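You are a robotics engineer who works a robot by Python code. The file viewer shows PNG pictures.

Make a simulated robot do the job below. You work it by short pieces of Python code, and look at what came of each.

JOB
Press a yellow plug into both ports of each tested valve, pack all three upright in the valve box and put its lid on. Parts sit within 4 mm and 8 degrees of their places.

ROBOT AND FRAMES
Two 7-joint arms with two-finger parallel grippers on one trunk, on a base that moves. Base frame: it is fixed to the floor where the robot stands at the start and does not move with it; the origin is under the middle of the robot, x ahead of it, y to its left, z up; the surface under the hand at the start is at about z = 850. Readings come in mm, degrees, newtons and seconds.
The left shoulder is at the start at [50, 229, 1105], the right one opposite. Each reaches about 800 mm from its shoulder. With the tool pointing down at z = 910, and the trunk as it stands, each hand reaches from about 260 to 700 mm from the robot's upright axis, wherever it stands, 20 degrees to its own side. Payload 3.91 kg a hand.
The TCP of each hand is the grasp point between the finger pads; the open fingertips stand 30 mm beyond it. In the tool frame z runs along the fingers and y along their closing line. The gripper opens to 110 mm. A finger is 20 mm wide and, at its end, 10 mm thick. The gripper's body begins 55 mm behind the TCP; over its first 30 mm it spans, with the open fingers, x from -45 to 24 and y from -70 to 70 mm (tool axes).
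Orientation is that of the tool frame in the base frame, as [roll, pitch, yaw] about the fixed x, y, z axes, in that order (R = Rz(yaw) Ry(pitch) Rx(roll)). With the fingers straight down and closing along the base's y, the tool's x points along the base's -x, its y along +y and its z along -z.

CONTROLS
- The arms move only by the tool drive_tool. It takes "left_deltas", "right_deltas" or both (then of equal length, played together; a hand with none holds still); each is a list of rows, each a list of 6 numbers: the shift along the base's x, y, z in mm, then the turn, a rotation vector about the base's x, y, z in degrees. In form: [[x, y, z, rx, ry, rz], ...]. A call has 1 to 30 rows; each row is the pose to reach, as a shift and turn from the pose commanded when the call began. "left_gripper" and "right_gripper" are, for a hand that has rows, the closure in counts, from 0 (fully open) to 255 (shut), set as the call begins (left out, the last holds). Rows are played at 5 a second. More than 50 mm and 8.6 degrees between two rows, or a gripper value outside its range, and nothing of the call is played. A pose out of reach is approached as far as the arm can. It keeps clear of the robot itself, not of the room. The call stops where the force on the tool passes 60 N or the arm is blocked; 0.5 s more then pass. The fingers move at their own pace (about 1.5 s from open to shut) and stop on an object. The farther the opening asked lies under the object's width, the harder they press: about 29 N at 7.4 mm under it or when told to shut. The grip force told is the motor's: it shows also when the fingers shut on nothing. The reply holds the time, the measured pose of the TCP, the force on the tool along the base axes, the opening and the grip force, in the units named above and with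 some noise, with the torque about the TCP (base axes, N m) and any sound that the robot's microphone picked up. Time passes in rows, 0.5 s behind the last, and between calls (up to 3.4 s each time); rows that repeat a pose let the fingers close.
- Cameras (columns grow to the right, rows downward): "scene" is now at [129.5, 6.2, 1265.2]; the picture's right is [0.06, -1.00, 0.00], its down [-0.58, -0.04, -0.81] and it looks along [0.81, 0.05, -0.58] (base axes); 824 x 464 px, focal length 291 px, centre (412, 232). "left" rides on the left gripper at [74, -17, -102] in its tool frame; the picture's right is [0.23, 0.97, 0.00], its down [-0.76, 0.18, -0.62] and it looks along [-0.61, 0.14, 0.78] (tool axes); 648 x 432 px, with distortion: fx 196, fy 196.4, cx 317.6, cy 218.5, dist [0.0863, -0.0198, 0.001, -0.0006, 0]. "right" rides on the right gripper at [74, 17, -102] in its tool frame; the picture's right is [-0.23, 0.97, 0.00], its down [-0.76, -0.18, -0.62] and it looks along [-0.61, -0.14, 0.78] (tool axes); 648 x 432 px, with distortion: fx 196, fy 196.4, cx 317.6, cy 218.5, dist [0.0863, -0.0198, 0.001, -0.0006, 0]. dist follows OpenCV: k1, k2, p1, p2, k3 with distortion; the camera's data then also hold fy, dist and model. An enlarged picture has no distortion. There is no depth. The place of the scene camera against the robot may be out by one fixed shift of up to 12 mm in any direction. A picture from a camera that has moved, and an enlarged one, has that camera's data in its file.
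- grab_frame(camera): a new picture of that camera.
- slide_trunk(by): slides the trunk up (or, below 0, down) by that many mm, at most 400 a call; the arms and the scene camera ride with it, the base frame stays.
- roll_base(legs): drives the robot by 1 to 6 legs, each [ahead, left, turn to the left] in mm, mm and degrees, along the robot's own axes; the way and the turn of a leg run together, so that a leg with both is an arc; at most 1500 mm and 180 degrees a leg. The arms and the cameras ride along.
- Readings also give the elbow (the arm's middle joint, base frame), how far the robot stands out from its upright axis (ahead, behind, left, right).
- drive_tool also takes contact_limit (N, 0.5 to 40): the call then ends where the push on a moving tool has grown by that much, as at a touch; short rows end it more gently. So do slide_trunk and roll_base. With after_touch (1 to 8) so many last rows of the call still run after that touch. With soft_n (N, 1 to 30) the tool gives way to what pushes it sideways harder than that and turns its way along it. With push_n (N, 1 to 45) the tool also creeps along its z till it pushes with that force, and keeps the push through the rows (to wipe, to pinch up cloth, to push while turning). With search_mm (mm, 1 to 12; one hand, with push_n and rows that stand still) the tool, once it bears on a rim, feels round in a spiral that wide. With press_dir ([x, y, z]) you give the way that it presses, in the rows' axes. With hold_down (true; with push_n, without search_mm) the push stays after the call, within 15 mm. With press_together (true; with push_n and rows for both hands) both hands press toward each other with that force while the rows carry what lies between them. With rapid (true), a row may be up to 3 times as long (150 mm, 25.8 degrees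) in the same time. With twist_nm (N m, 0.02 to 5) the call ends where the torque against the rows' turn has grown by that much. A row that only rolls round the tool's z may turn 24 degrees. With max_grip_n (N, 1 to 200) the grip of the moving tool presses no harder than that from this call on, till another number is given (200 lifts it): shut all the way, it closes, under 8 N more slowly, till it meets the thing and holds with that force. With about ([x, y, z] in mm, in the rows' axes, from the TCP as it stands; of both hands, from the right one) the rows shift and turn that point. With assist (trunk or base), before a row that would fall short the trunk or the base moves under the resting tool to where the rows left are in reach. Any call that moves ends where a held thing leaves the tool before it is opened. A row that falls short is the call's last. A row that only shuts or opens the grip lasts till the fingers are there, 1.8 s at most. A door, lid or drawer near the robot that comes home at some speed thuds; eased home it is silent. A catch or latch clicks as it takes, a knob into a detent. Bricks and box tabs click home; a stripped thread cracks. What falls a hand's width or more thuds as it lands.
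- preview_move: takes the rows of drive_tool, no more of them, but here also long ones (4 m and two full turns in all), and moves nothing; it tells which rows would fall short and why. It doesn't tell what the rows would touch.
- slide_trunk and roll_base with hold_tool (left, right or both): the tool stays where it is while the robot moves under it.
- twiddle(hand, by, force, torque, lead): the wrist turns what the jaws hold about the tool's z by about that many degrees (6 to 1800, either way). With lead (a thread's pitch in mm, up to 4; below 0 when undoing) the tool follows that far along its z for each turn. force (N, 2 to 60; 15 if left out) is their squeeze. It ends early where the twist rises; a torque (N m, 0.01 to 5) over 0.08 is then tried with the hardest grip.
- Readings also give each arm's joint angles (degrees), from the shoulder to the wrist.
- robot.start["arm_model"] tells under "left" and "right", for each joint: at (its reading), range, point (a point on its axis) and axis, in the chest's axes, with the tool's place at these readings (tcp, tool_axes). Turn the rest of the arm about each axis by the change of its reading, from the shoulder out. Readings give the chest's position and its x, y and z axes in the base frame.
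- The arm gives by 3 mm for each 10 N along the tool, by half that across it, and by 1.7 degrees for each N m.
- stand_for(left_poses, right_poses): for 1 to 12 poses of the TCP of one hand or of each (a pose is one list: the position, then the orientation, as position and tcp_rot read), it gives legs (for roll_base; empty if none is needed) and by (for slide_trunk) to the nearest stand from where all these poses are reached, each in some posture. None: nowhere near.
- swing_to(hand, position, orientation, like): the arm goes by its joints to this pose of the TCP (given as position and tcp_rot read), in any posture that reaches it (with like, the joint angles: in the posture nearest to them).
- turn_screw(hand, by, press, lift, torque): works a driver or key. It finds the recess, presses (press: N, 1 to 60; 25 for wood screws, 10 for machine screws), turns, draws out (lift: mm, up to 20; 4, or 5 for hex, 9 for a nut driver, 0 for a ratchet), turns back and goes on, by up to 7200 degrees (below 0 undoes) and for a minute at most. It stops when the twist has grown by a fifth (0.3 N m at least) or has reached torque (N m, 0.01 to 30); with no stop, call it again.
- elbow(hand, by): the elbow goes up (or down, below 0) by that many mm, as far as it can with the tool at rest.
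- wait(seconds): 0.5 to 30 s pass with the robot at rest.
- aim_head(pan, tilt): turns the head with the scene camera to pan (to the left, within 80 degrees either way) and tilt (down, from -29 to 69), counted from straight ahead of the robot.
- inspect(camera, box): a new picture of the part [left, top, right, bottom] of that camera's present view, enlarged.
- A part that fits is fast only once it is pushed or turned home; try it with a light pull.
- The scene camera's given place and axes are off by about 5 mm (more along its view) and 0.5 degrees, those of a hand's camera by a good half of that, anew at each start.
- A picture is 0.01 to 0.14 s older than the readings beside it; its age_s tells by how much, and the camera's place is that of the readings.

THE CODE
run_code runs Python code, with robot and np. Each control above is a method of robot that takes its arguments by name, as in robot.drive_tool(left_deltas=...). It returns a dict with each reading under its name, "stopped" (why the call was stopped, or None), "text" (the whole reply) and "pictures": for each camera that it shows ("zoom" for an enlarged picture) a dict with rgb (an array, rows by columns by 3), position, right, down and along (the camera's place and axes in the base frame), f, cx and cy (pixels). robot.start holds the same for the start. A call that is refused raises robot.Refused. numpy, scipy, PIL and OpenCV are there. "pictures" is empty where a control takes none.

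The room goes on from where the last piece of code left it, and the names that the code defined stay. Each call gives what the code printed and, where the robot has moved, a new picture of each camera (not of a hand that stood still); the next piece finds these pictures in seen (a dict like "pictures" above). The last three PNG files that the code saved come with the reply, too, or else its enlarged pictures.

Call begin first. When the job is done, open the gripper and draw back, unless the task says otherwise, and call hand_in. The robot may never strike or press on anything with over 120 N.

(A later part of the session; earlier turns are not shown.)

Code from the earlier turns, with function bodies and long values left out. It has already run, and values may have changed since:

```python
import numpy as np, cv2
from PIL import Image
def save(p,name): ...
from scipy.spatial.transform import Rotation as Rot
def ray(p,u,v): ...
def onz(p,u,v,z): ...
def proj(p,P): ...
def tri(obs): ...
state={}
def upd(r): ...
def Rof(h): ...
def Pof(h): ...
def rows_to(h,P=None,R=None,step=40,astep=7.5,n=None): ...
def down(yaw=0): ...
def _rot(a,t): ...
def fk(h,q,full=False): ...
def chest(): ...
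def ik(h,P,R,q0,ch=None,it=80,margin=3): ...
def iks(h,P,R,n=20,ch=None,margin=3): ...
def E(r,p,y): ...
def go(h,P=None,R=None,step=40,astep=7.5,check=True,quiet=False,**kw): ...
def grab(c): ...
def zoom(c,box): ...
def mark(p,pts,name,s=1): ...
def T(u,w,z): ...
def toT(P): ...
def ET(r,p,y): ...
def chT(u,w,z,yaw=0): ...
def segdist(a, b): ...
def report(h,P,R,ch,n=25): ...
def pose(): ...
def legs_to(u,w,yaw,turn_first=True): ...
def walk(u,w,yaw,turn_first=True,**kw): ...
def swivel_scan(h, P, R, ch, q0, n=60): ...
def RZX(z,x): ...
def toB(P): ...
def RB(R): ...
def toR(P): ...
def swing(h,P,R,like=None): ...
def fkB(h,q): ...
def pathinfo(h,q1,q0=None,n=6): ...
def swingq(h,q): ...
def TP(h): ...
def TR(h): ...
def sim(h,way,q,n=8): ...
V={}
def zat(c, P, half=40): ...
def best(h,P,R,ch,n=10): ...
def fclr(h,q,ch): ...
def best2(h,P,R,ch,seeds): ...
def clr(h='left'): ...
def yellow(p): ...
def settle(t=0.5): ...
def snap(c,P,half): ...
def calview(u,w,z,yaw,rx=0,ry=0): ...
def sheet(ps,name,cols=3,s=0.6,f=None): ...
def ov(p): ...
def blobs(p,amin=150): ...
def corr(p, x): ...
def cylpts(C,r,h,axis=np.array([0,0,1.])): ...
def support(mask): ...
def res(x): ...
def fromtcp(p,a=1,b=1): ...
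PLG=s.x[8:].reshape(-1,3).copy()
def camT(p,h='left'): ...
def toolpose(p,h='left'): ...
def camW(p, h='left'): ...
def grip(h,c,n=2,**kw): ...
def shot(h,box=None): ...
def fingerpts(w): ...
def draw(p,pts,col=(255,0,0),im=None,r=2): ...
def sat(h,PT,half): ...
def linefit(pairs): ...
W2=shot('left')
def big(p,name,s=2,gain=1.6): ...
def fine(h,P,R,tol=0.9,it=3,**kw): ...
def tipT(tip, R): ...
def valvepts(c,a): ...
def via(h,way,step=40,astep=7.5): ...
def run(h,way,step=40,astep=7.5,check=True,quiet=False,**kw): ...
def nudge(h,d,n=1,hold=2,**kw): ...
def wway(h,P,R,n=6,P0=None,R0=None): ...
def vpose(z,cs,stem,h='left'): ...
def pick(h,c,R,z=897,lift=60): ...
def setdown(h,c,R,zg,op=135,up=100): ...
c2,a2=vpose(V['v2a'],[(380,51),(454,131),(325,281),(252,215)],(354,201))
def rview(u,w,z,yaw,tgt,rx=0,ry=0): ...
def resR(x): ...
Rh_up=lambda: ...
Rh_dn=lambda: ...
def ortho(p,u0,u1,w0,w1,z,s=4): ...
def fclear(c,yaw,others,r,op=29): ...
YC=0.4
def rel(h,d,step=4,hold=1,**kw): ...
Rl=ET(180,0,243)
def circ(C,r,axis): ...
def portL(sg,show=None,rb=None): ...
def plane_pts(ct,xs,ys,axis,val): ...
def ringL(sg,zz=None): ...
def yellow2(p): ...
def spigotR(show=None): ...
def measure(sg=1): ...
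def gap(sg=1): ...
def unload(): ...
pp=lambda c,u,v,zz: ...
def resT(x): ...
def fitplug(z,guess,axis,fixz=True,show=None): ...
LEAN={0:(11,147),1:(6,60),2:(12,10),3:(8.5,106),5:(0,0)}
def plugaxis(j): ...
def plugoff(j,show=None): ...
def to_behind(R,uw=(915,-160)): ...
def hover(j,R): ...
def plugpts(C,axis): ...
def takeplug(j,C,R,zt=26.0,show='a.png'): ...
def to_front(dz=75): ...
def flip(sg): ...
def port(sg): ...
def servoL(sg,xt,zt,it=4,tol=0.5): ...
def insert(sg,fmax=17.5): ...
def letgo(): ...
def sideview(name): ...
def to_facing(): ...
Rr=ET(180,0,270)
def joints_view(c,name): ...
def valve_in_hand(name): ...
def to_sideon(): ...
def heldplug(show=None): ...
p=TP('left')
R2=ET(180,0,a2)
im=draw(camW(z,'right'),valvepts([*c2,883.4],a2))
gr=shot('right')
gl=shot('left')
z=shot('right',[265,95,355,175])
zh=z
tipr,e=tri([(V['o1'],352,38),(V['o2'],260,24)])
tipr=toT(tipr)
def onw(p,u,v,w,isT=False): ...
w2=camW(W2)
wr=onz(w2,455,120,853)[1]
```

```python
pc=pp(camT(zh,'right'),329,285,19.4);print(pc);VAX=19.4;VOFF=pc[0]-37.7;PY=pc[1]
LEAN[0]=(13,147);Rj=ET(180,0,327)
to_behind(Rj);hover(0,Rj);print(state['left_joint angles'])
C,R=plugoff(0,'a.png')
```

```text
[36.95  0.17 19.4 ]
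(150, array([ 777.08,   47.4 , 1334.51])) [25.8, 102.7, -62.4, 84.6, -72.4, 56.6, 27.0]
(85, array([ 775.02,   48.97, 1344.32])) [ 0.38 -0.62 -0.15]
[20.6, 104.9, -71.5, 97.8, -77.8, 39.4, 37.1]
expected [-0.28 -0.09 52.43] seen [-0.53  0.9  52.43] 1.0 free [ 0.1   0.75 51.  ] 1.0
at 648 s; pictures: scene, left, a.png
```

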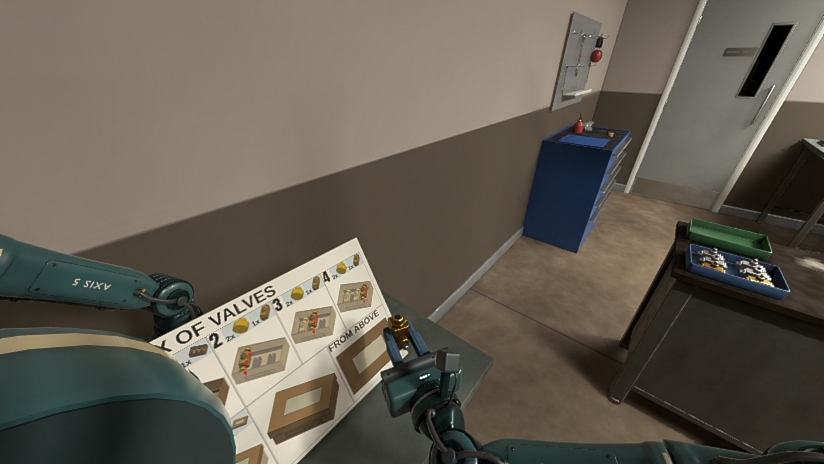

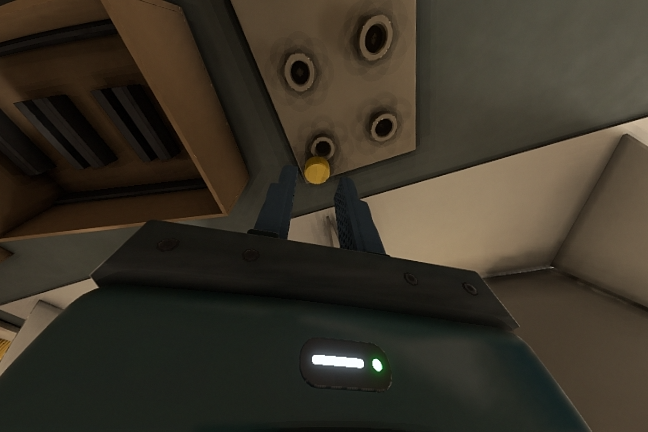

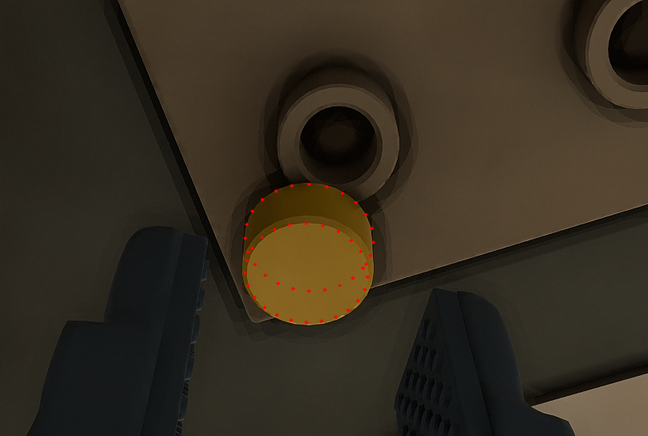

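```python
takeplug(0,C,R,show='c.png')
p=TP('left');run('left',[(T(885,-135,960),Rof('left'))],step=15,quiet=True)
VT=Rot.identity()
def ringL(sg,zz=None):
    z=shot('left',[280,115,355,200]);ct=dict(camT(z));P,R=toolpose(z);R=R*VT
    for k in('position','right','down','along'): ct[k]=VT.inv().apply(ct[k])
    g=R.inv().apply(port(sg)-P)
    im=np.asarray(z['rgb']).astype(float);m=(im[...,2]>0.62*im[...,0])&(im[...,2]<1.02*im[...,0])&(im[...,0]>55)
    ys,xs=np.nonzero(m);Q=plane_pts(ct,xs,ys,2,g[2])[:,:2];Q=Q[np.linalg.norm(Q-g[:2],axis=1)<11]
    best=(-1,None)
    for dx in np.arange(-5,5.1,.2):
        for dy in np.arange(-4,4.1,.2):
            c=g[:2]+[dx,dy];e=np.abs(np.linalg.norm(Q-c,axis=1)-6.4);sc=np.maximum(0,1-e/0.5).sum()
            if sc>best[0]:best=(sc,c)
    C=np.r_[best[1],g[2]];z['ov']=draw(ct,circ(C,6.4,[0,0,1.])[::2],r=1);return C,best[0],g,R,z
def gap(sg=1): return (Rof('left')*VT).inv().apply(port(sg)-Pof('left'))
Cp=to_front(85)
Rtilt=ET(180,13,243);VT=Rtilt.inv()*Rl;print(VT.as_rotvec(degrees=True))
Cv=VT.inv().apply(Cp);print('plug centre, plumb frame',Cv)
Pt_=port(1)-Rl.apply([Cv[0],YC,62]);run('left',[(Pt_,Rtilt)],step=10,astep=3);fine('left',Pt_,Rtilt,it=1)
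C,zl=servoL(1,Cv[0],50,it=3,tol=0.7)
x0,ym,C,R=measure()
```

```text
expected [ 0.94  1.02 37.51] seen [ 0.87  1.22 37.51] 1.2 free [ 1.56  1.03 36.05] 1.2
None [ 859.45 -125.93  901.4 ] (79, array([ 779.63,   41.81, 1325.47]))
expected [ 0.2  -0.9  26.72] seen [-0.3   0.26 26.72] 2.3 free [ 0.53  0.06 25.13] 2.4
20.1 4.9
19.4 27.2 [0.5, -0.5, -0.5]
held plug [-0.91  0.4  26.  ] res 1.1 w 19.4
left stop: None T [ 557.18 -364.72 1161.7 ] [ 180.    -0.1 -117.4] F [0.2, -0.4, 1.2] w 19.4 q [-37.2, 134.7, 36.4, 115.0, -61.4, 68.0, 9.7]
[ 0. 13.  0.]
plug centre, plumb frame [-6.73  0.4  25.13]
left stop: None T [ 556.05 -368.91 1142.  ] [ 179.8   13.  -116.9] F [0.1, -0.7, -0.1] w 19.4 q [-47.6, 141.3, 41.5, 106.6, -59.5, 78.4, 10.0]
port [-7.45  0.29 63.59] score 571 exp [-7.25  1.09 63.59]
port [-7.46 -0.24 47.37] score 422 exp [-8.46  1.16 47.37]
port [-6.2   1.03 50.77] score 544 exp [-6.8   1.43 50.77]
right: tip 49.5 y -0.53 width 10.5 | left: port [-6.22  0.97 50.78] score 543 exp [-6.82  1.37 50.78]
at 673 s; pictures: scene, left, c.png, b.png, a.png
```

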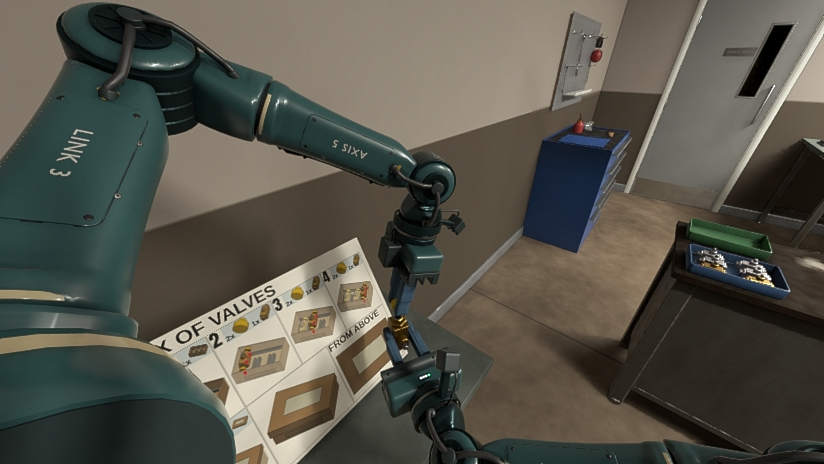

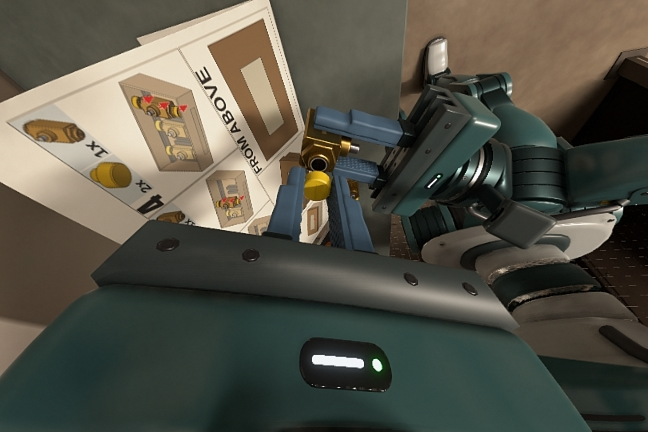

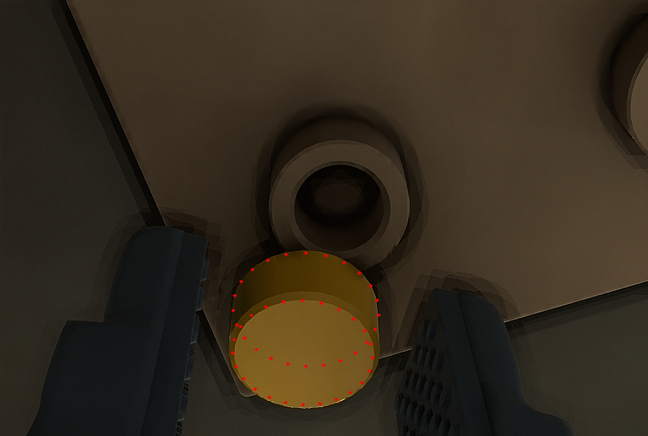

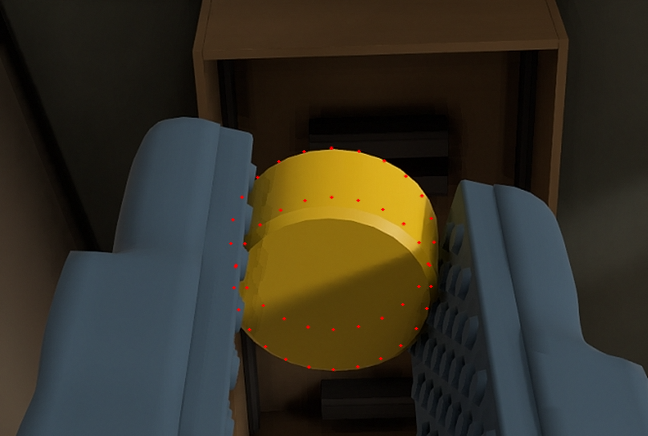

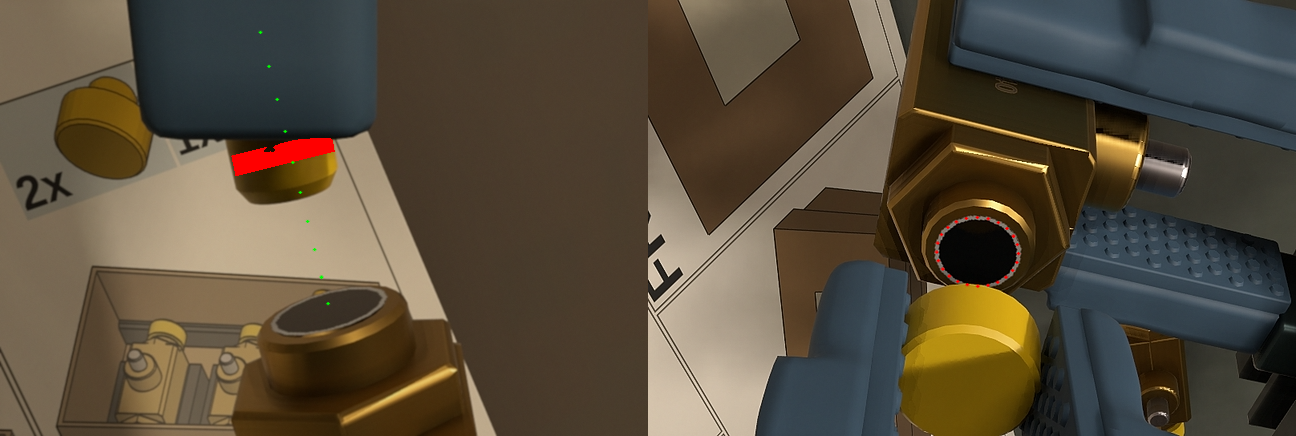

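```python
C,zl=servoL(1,-6.9,45,it=3,tol=0.7)
ok=insert(1)
if ok:
    unload();grip('left',170,n=4);rel('left',[0,0,50],step=8);VT=Rot.identity()
    zs=shot('right',[265,95,355,175]);save(zs,'a.png')
```

```text
port [-6.35  0.97 50.78] score 541 exp [-6.75  1.37 50.78]
port [-6.42  1.8  45.44] score 413 exp [-6.62  2.4  45.44]
port [-6.7  -0.67 44.75] score 409 exp [-7.7  -0.47 44.75]
45.1:-0 43.2:0 40.7:0 39.5:-0 39.6:0 36.9:1 37.3:3 36.1:5 35.0:6 35.1:8 32.4:6 31.4:6 30.5:8 30.5:10 30.6:11 30.8:14 30.3:16 28.5:17 28.6:19 [-6.38  0.19 28.61] [3.5, 1.5, 18.7]
unloaded [-7.12  0.99 29.21] [1.8, -1.0, 1.0]
at 695 s; pictures: scene, left, a.png
```

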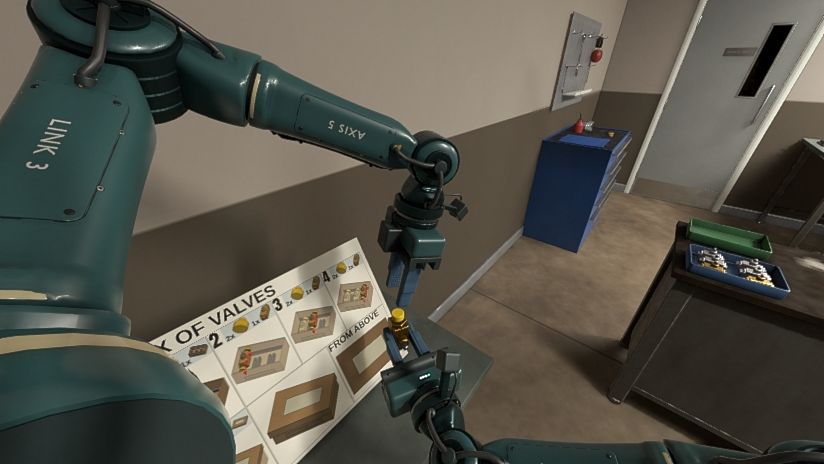

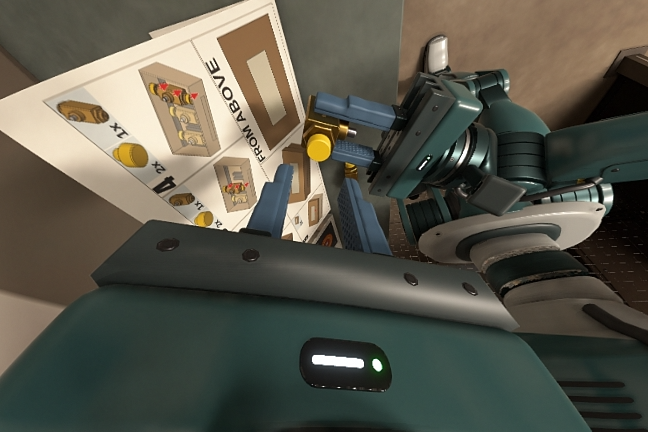

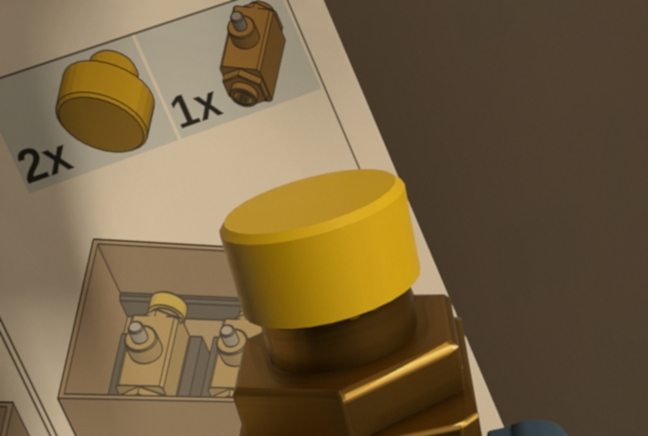

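```python
Rj=ET(180,0,180)
to_behind(Rj);flip(-1);hover(5,Rj);print(state['left_joint angles'],state['left_wrist_force'])
C,R=plugoff(5,'a.png')
```

```text
(147, array([ 776.7 ,   57.1 , 1321.42])) [38.1, 101.3, -71.0, 84.4, -76.0, 59.2, -119.2]
1 NOT MOVED right hand would fall short: row 26 (row 26: joint 2, 7 at its end (1 
-1 NOT MOVED right hand would fall short: row 19, 20, 21, 22, 23, 24 (row 19: joint
Traceback (most recent call last):
  File "code110", line 2, in <module>
    to_behind(Rj);flip(-1);hover(5,Rj);print(state['left_joint angles'],state['left_wrist_force'])
                  ~~~~^^^^
  File "code90", line 12, in flip
    raise RuntimeError('no flip')
RuntimeError: no flip
at 702 s; pictures: scene, left
```

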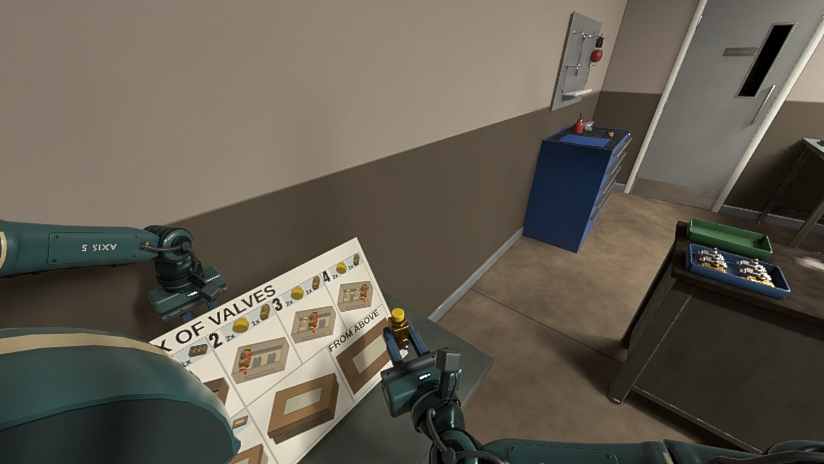

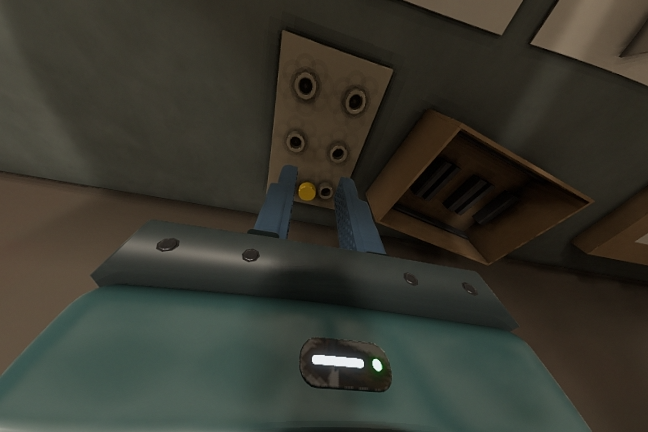

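```python
print(state['right_joint angles'])
zax=Rof('right').as_matrix()[:,2];P=Pof('right')
run('right',[(P,Rot.from_rotvec(90*zax,degrees=True)*Rof('right'))])
print(robot.preview_move(right_deltas=via('right',[(toB([390,230,1040]),Rh_dn())]))['text'])
```

```text
[69.0, -4.3, -116.7, 91.3, -39.9, -55.6, -62.1]
right stop: None T [ 540.26 -356.62 1042.4 ] [ -89.8    0.1 -117.3] F [-0.1, 0.3, -3.8] w 27.9 q [44.9, 1.8, -91.8, 91.2, -47.7, -38.2, 3.2]
every row is in reach
at 705 s; pictures: scene, right
```

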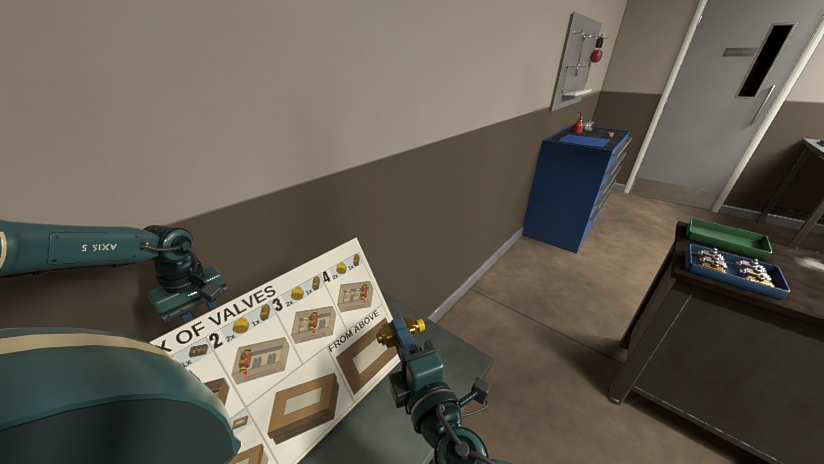

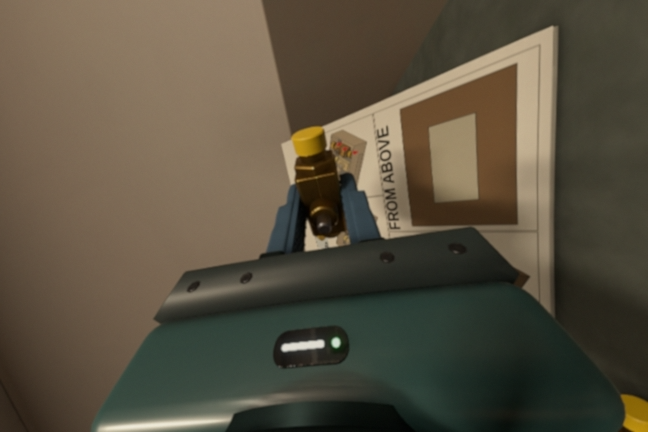

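```python
run('right',[(toB([390,230,1040]),Rh_dn())])
P=T(*PLG[5])+[0,0,52]
r=run('left',[(T(950,-161,960),Rj),(P+[0,0,25],Rj),(P,Rj)],step=8,contact_limit=4);print(clr());assert not r['stopped']
C,R=plugoff(5,'a.png')
```

```text
right stop: None T [ 541.44 -353.86 1039.  ] [152.4  89.9 125.6] F [0.1, 0.3, -4.1] w 27.9 q [20.4, -3.0, -66.2, 91.0, -35.4, -19.4, 51.8]
left stop: None T [ 974.29 -160.02  922.7 ] [-179.8   -0.1  179.6] F [-0.2, 0.1, 0.9] w 30.6 q [35.9, 88.8, -72.3, 61.6, -71.4, 58.0, -133.1]
(132, array([ 787.54,   15.66, 1266.96]))
expected [-2.16 -1.47 50.36] seen [-1.81 -0.43 50.36] 0.5 free [-1.86 -0.42 50.46] 0.5
at 712 s; pictures: scene, right, left, a.png
```

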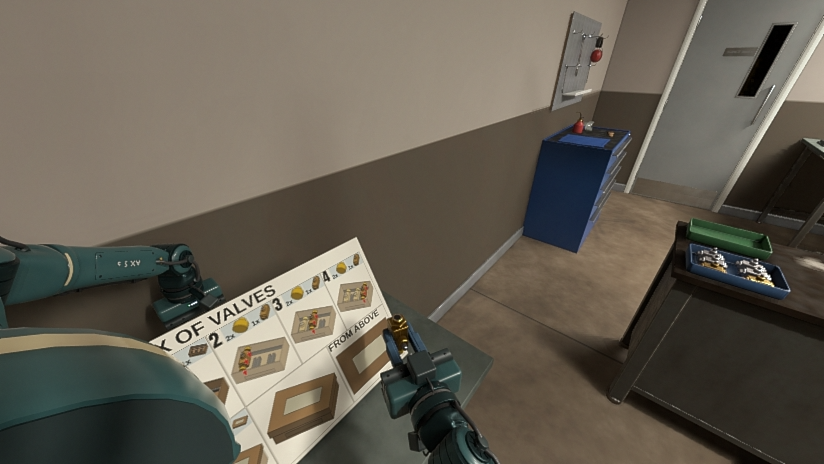

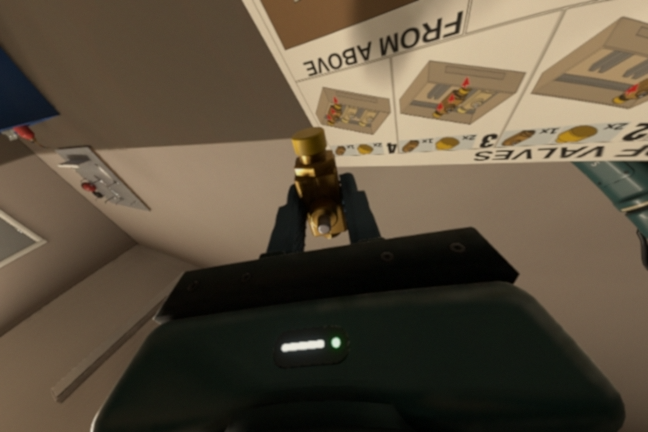

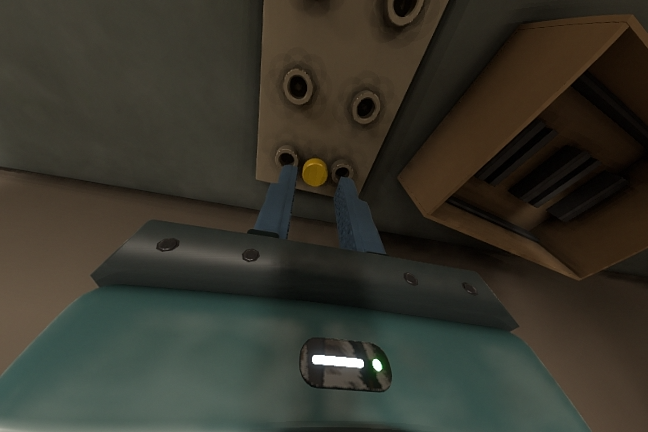

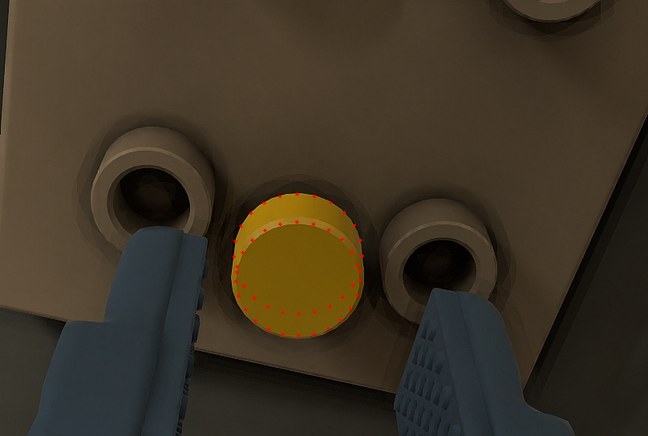

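```python
r=rel('left',R.apply([C[0],C[1]-YC,C[2]-34]),step=3,contact_limit=4);C,R=plugoff(5)
r=rel('left',R.apply([C[0],C[1]-YC,C[2]-27.8]),step=1,hold=2,contact_limit=3);print(r['stopped']);settle(1);print(state['left_wrist_force'])
C,R=plugoff(5,'a.png');print(clr())
```

```text
expected [ 0.01  0.44 34.03] seen [ 0.01  0.97 34.03] 0.8 free [-0.1   0.99 34.24] 0.8
None
[-0.7, 0.2, 0.5]
expected [ 0.72 -0.36 28.64] seen [ 0.81  0.22 28.64] 1.1 free [ 0.77  0.23 28.71] 1.1
(120, array([ 787.28,    6.13, 1252.23]))
at 718 s; pictures: scene, left, a.png
```

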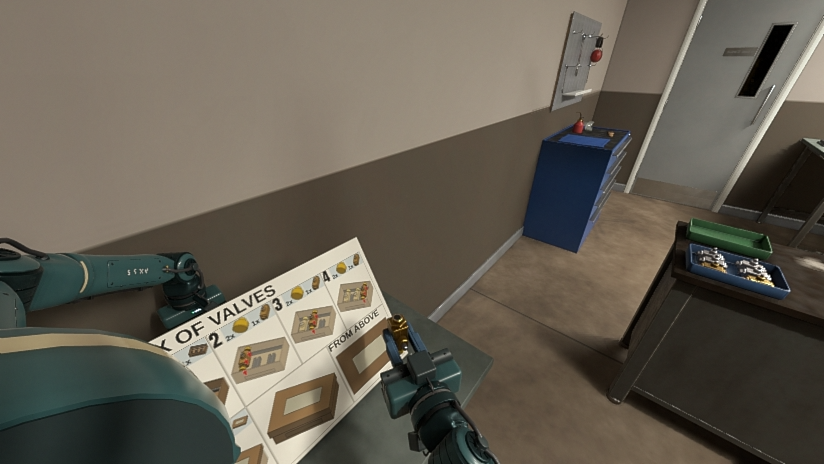

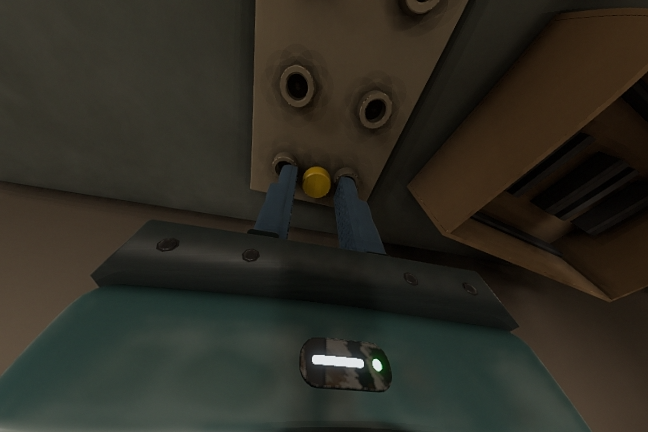

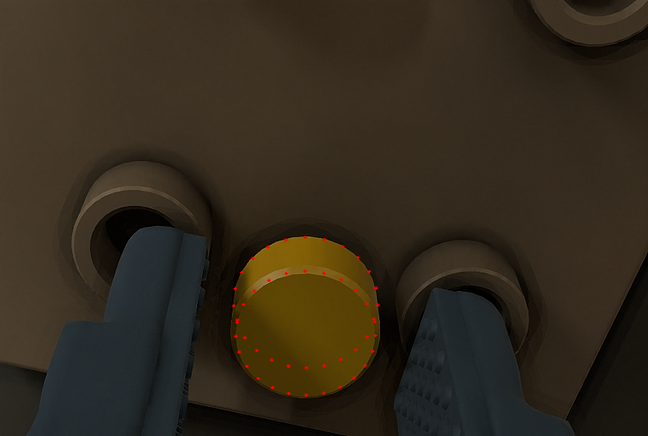

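```python
r=rel('left',[0,0,-1.3],step=.7,hold=2,contact_limit=3);settle(1);print(r['stopped'],state['left_wrist_force'])
C,R=plugoff(5);zp=C[2]
grip('left',255,n=8,max_grip_n=6);print(state['left_width'],state['left_grasp_force'],state['left_wrist_force'])
grip('left',255,n=3,max_grip_n=200);print(state['left_width'],state['left_grasp_force'],state['left_wrist_force'])
assert 18<state['left_width']<21
rel('left',[0,0,30],step=6)
run('left',[(T(930,-160,975),Rj)],step=15,quiet=True)
Cp=to_front(64)
xt=Cp[0]-(zp-26)*0.55;print(xt)
C,zl=servoL(-1,xt,52,it=3,tol=0.6)
C,zl=servoL(-1,xt,46,it=3,tol=0.7)
Image.fromarray(zl['ov']).save('a.png')
```

```text
None [0.0, -0.2, 0.6]
expected [ 1.32 -0.09 27.35] seen [ 0.95  0.32 27.35] 0.8 free [ 0.97  0.32 27.29] 0.8
20.1 4.9 [-0.4, -1.4, -0.7]
19.4 27.4 [-0.3, -0.8, -0.3]
held plug [ 0.99  0.4  26.  ] res 1.2 w 19.4
left stop: None T [ 557.69 -364.7  1138.1 ] [ 179.8    0.1 -116.7] F [-0.5, -0.1, 0.3] w 19.4 q [-39.5, 135.5, 34.5, 115.6, -63.3, 64.2, 10.9]
0.25199082797646244
port [-2.07 -0.89 62.68] score 378 exp [-1.07 -1.69 62.68]
port [ 0.47  0.3  50.1 ] score 327 exp [ 0.87 -0.5  50.1 ]
port [ 0.55  0.32 50.1 ] score 320 exp [ 0.75 -0.48 50.1 ]
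port [-0.69  0.36 45.97] score 192 exp [-0.49 -0.44 45.97]
port [ 0.27  0.06 46.27] score 262 exp [ 0.67 -0.54 46.27]
at 740 s; pictures: scene, left, b.png, a.png
```

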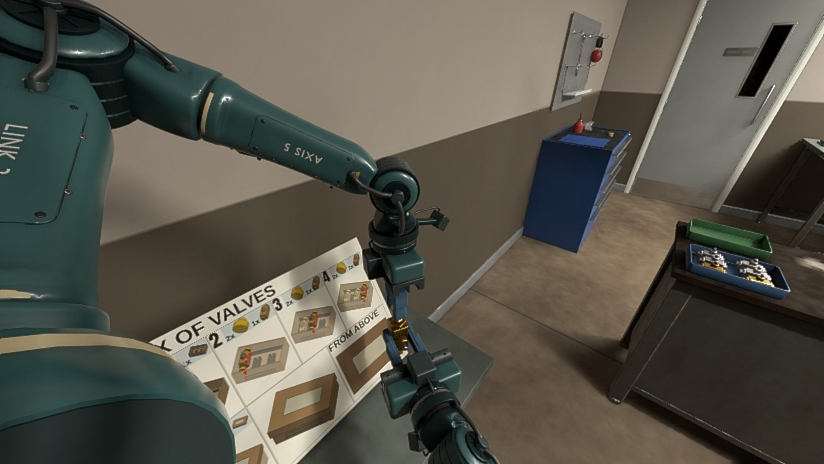

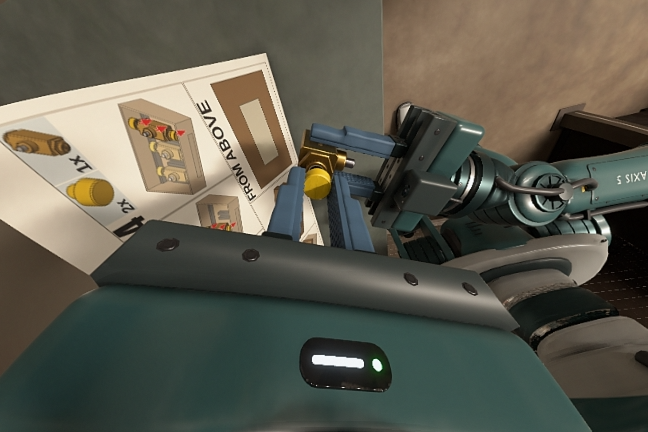

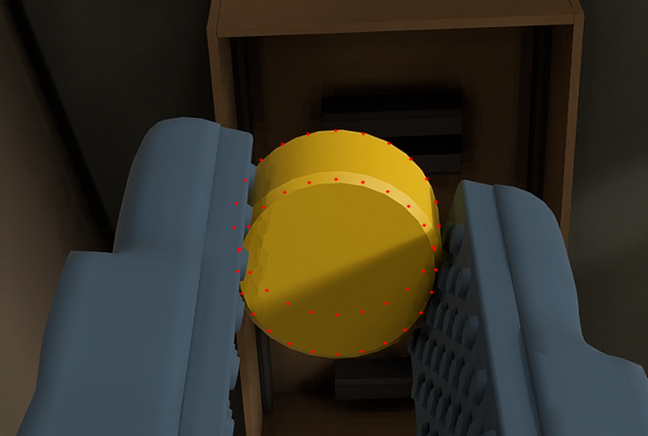

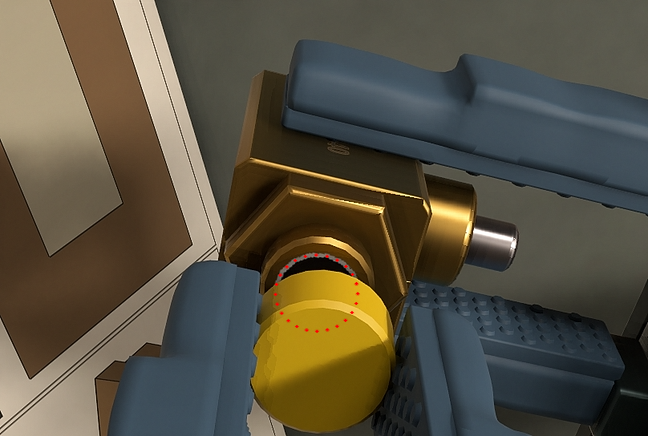

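```python
def insert(sg,fmax=17.5,rim=38.5):
    log=[]
    for i in range(30):
        r=nudge('left',[0,0,-1.5],hold=2);g=gap(sg);f=state['left_wrist_force'];fz=(f[2]-(state['right_wrist_force'][2]+4.0))/2
        log.append('%.1f:%.0f'%(g[2],fz))
        if g[2]>rim and fz>7: print('ON RIM',g,f);break
        if fz>fmax or r['stopped']:break
    print(' '.join(log),gap(sg),state['left_wrist_force']);return g[2]<35
ok=insert(-1)
if ok:
    unload();grip('left',170,n=4);rel('left',[0,0,50],step=8)
save(zat('scene',port(-1),25),'a.png')
```

```text
45.9:-0 43.1:0 42.6:0 38.1:1 38.2:2 37.5:4 37.7:5 36.6:6 34.9:8 35.3:8 32.0:6 31.2:8 32.5:10 32.5:12 31.7:13 30.9:15 31.0:17 31.9:18 [ 0.83  0.98 31.94] [0.5, 0.4, 17.6]
unloaded [  0.8   -0.04 107.26] [-0.6, -1.0, 0.5]
at 758 s; pictures: scene, left, a.png
```

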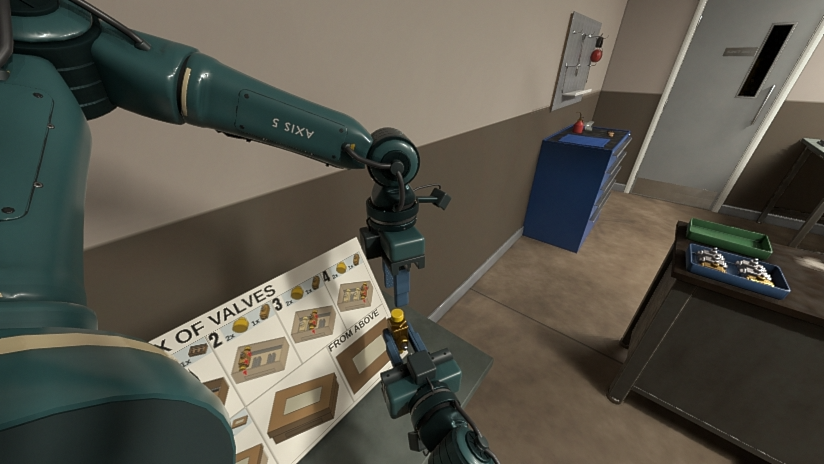

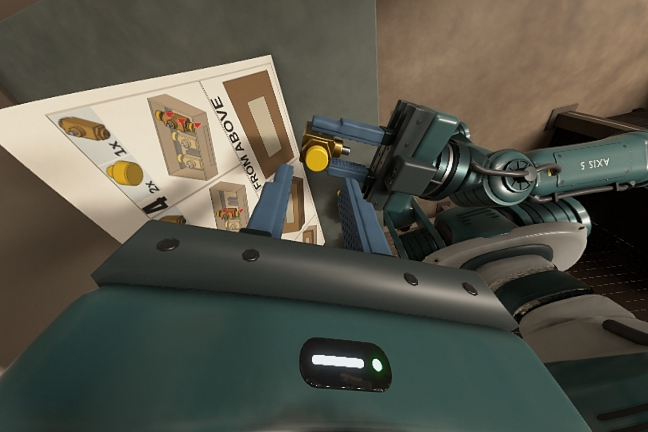

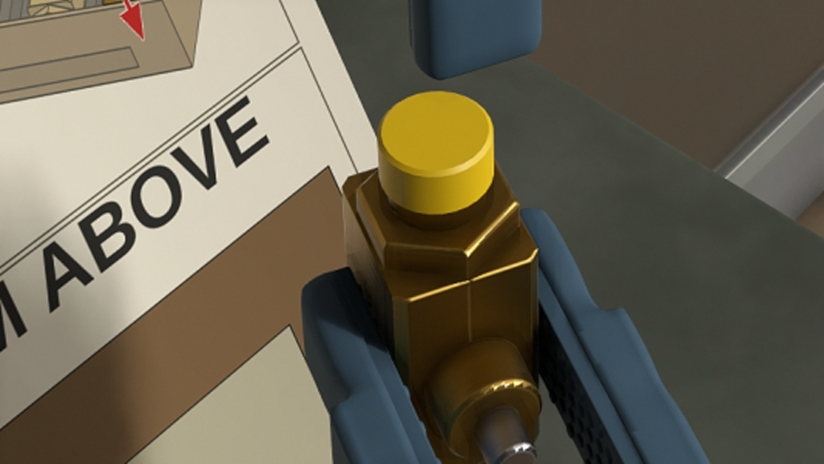

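```python
p=TP('left');run('left',[(T(p[0]+30,p[1]+20,1240),Rl),(T(915,-120,1240),ET(180,0,230))],quiet=True)
walk(245,110,-80)
run('left',[(T(925,10,1240),ET(180,0,200)),(T(935,12,1040),ET(180,0,168))]);print(clr())
BV=[]
def bview(u,w,z,yaw,half=75):
    run('left',[(T(u,w,z),ET(180,0,yaw))],quiet=True);BV.append(sat('left',[936,16,880],half));print(clr(),state['left_joint angles'])
bview(935,12,1060,168);bview(930,40,1060,258);bview(915,15,1060,348);bview(930,-10,1060,78)
bview(930,0,1060,330);BV.pop();bview(930,0,1060,220);BV.pop()
def bright(p): return np.clip((np.asarray(p['rgb'])/255.)**0.6*300,0,255).astype(np.uint8)
sheet(BV,'a.png',cols=2,s=1,f=bright)
```

```text
walk stop: None pose [242.63 110.57 -79.9 ] dt 1.7 chest [261.0, 49.4, 1285.9]
left stop: None T [ 936.49   12.75 1043.6 ] [-179.8   -0.1  168. ] F [1.0, 0.7, 0.0] w 36.5 q [57.0, 111.0, -81.5, 86.4, -76.2, 68.5, -138.4]
(182, array([ 755.82,  227.53, 1337.26]))
(190, array([ 752.7 ,  232.32, 1341.88])) [56.9, 112.3, -78.9, 87.7, -76.4, 70.9, -137.5]
(194, array([ 742.28,  241.97, 1363.47])) [51.2, 116.7, -79.4, 89.7, -71.8, 66.5, -51.4]
(189, array([ 743.84,  227.32, 1381.3 ])) [41.5, 117.1, -72.7, 93.8, -69.4, 62.4, 43.1]
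(202, array([ 756.94,  195.98, 1380.03])) [30.0, 113.1, -62.8, 86.7, -65.2, 62.7, 130.7]
(197, array([ 753.52,  213.66, 1368.29])) [40.2, 113.1, -69.1, 88.1, -69.6, 65.3, 24.1]
(195, array([ 753.83,  222.97, 1354.6 ])) [49.3, 112.0, -73.7, 88.0, -73.8, 68.9, -84.6]
at 787 s; pictures: scene, right, left, a.png
```

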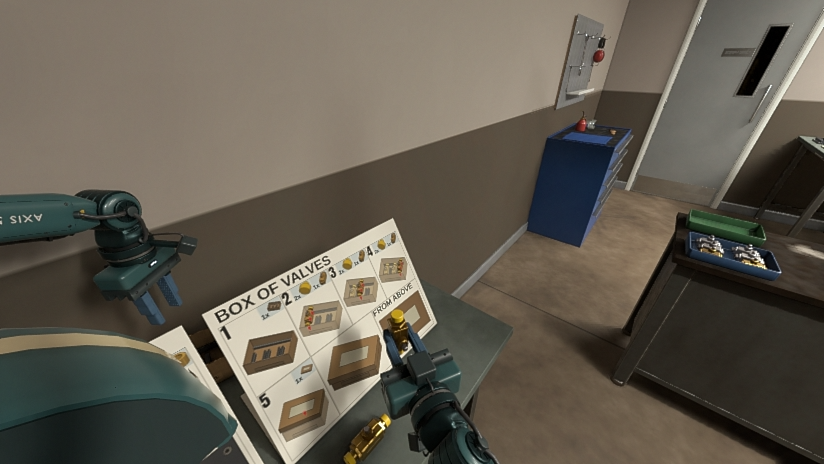

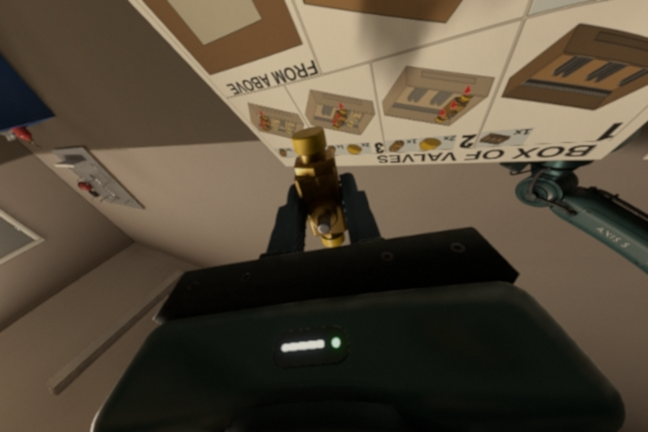

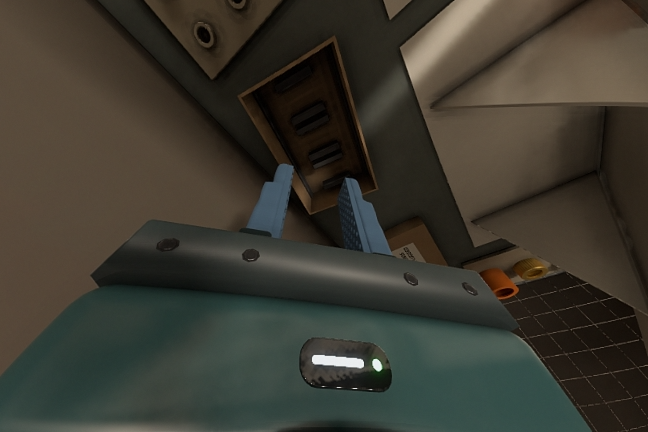

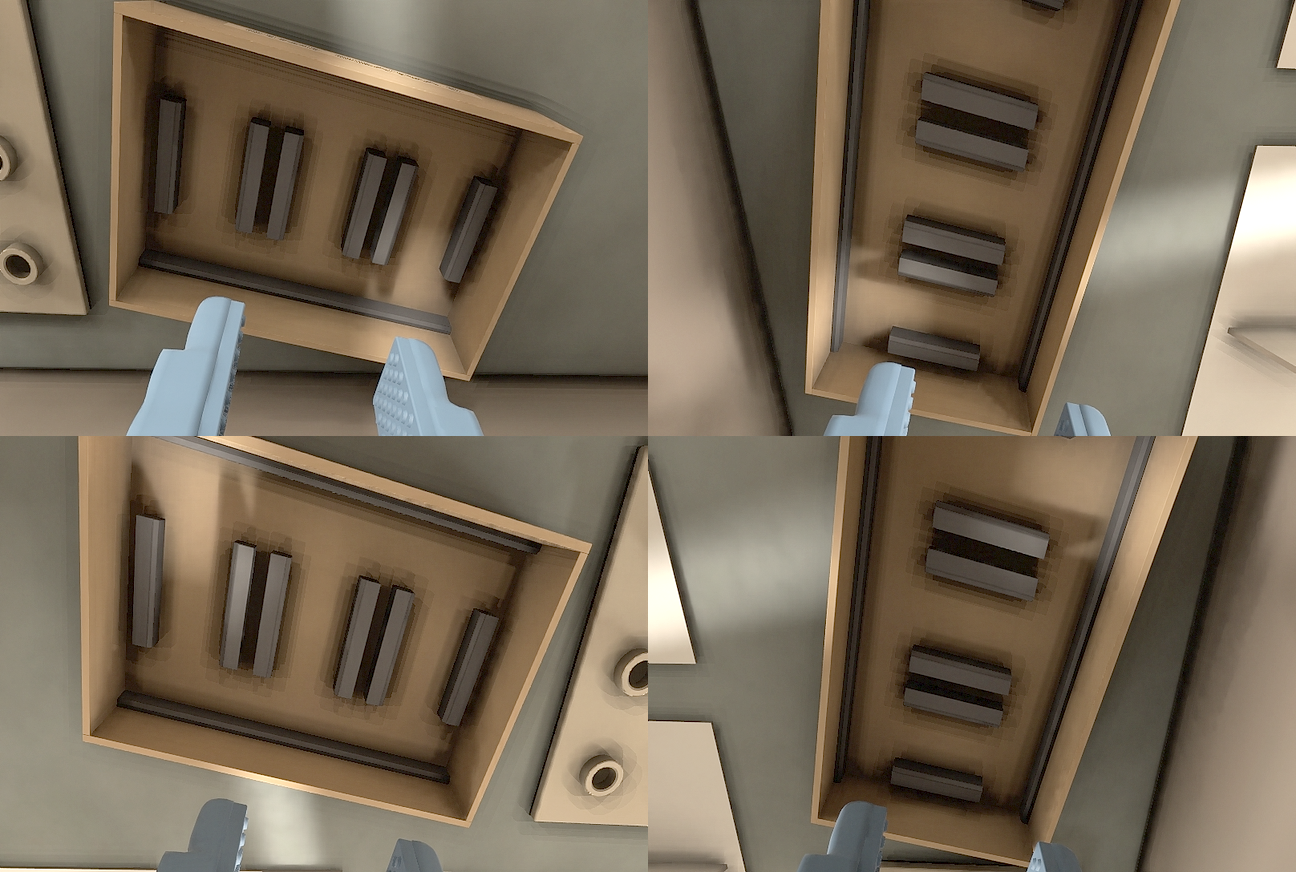

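```python
B=[camW(p) for p in BV]
nr=tri([(B[0],120,14),(B[2],470,390),(B[3],164,385)]);nl=tri([(B[0],582,137),(B[2],83,305),(B[1],385,433)])
fl=tri([(B[0],471,380),(B[1],158,393)]);fr=tri([(B[0],109,305),(B[2],591,107)])
for x in(nr,nl,fl,fr):print(x)
RIM=np.array([x[0] for x in(nr,nl,fl,fr)]);print([np.linalg.norm(RIM[i]-RIM[i-1]) for i in range(4)])
BC=RIM.mean(0);dv=(RIM[1]+RIM[2]-RIM[0]-RIM[3])/2;BA=np.degrees(np.arctan2(dv[1],dv[0]))-90;print(BC,BA)
def toBox(P): return E(0,0,-BA).apply(np.array(P)-[BC[0],BC[1],0])
def fromBox(P): return E(0,0,BA).apply(np.array(P,float))+[BC[0],BC[1],0]
def orthoB(p,z,s=4,hx=62,hy=95):
    xs=np.arange(hx,-hx,-1/s);ys=np.arange(hy,-hy,-1/s);X,Y=np.meshgrid(xs,ys,indexing='ij')
    uv=proj(p,fromBox(np.c_[X.ravel(),Y.ravel(),np.full(X.size,z)])).reshape(*X.shape,2).astype(np.float32)
    return cv2.remap(np.ascontiguousarray(bright(p)),uv[...,0],uv[...,1],cv2.INTER_CUBIC)
# rib ends
for n,o in [('rib2 near top',[(B[0],258,123),(B[2],375,269)]),('rib2 far top',[(B[0],243,232),(B[2],403,154)]),('rib5 near',[(B[0],409,163),(B[2],230,233)]),('rib5 far',[(B[0],381,263),(B[2],243,108)])]:
    X,e=tri(o);print(n,toBox(X),e)
ims=[np.hstack([orthoB(B[0],z),orthoB(B[2],z)]) for z in(866,)]+[np.hstack([orthoB(B[1],866),orthoB(B[3],866)])]
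Image.fromarray(np.vstack(ims)).save('a.png')
```

```text
(array([867.5 , -54.18, 917.61]), [0.7, 1.0, 1.3])
(array([902.38, 113.33, 912.23]), [0.5, 1.9, 2.3])
(array([1012.09,   92.53,  908.91]), [0.0, 0.0])
(array([973.33, -79.77, 912.78]), [0.4, 0.4])
[np.float64(108.98276291818816), np.float64(171.18156243352377), np.float64(111.71232951634676), np.float64(176.65291275877703)]
[938.82  17.98 912.88] -12.227036390054423
rib2 near top [-25.12 -36.97 869.23] [0.4, 0.4]
rib2 far top [ 22.69 -35.54 869.38] [1.0, 1.0]
rib5 near [-25.34  32.93 870.27] [0.3, 0.3]
rib5 far [ 22.35  34.57 868.56] [0.2, 0.2]
at 787 s; pictures: a.png
```

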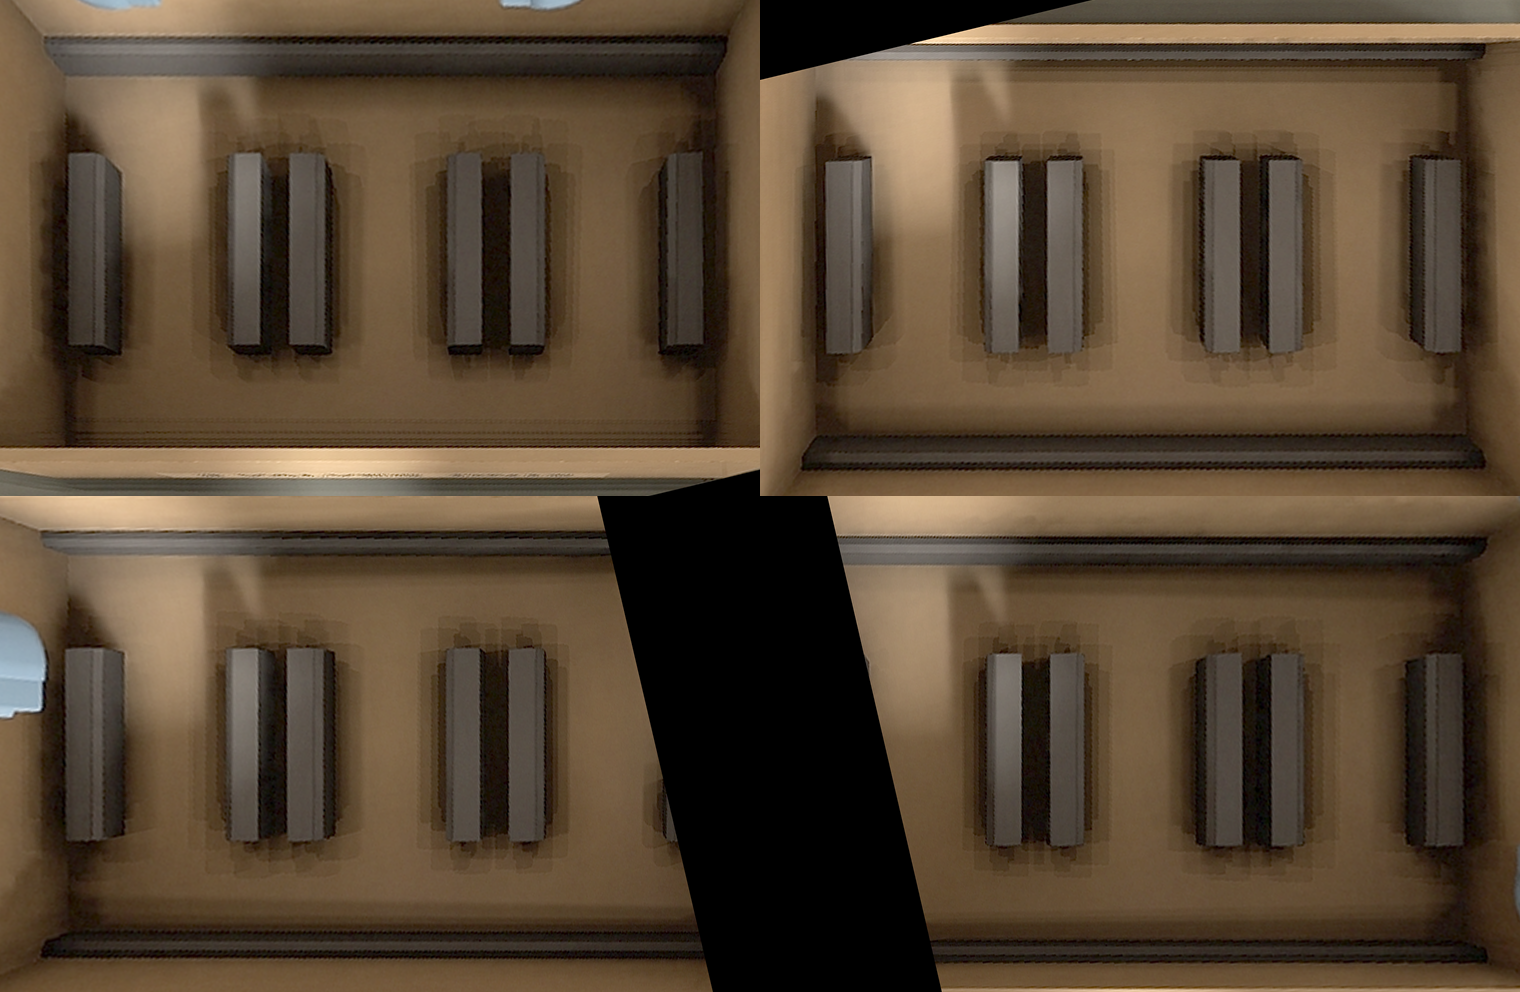

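```python
BC=fromBox([-1,-1.4,0]);BC[2]=912.5;print(BC)
run('left',[(T(925,0,1240),ET(180,0,220)),(T(720,-130,1270),ET(180,0,200))],quiet=True)
walk(200,40,-80)
to_facing()
run('right',[(T(540,125,1000),Rr)])
pC=setdown('right',[540,125],Rr,886.8,op=130,up=110)
joints_view([540,125.5],'a.png')
```

```text
[937.55  16.82 912.5 ]
walk stop: None pose [195.35  38.51 -79.8 ] dt 1.7 chest [203.3, -9.1, 1284.0]
right stop: None T [ 177.   -311.88 1041.7 ] [-179.8    0.4 -169.7] F [-0.2, -0.4, -4.3] w 27.9 q [86.7, 32.8, -97.0, 122.3, 82.7, -83.8, -0.1]
walk stop: None pose [153.95   9.19  -1.2 ] dt 4.3 chest [152.1, -25.7, 1284.3]
walk stop: None pose [194.29  10.96  -0.3 ] dt 1.8 chest [190.8, -35.0, 1282.9]
[ 267.15  493.68 1459.9 ] [398.0, 295.0, 557.0, 439.0]
right stop: None T [ 542.2   125.15 1001.1 ] [179.8  -0.1 -90. ] F [0.7, -0.6, -2.9] w 27.9 q [80.0, -4.8, -97.2, 88.6, 80.2, -83.5, 4.5]
down [537.85 123.97 886.3 ] [179.9   0.1 -89.9] [0.1, -0.2, 0.6]
at 820 s; pictures: scene, right, left, a.png
```

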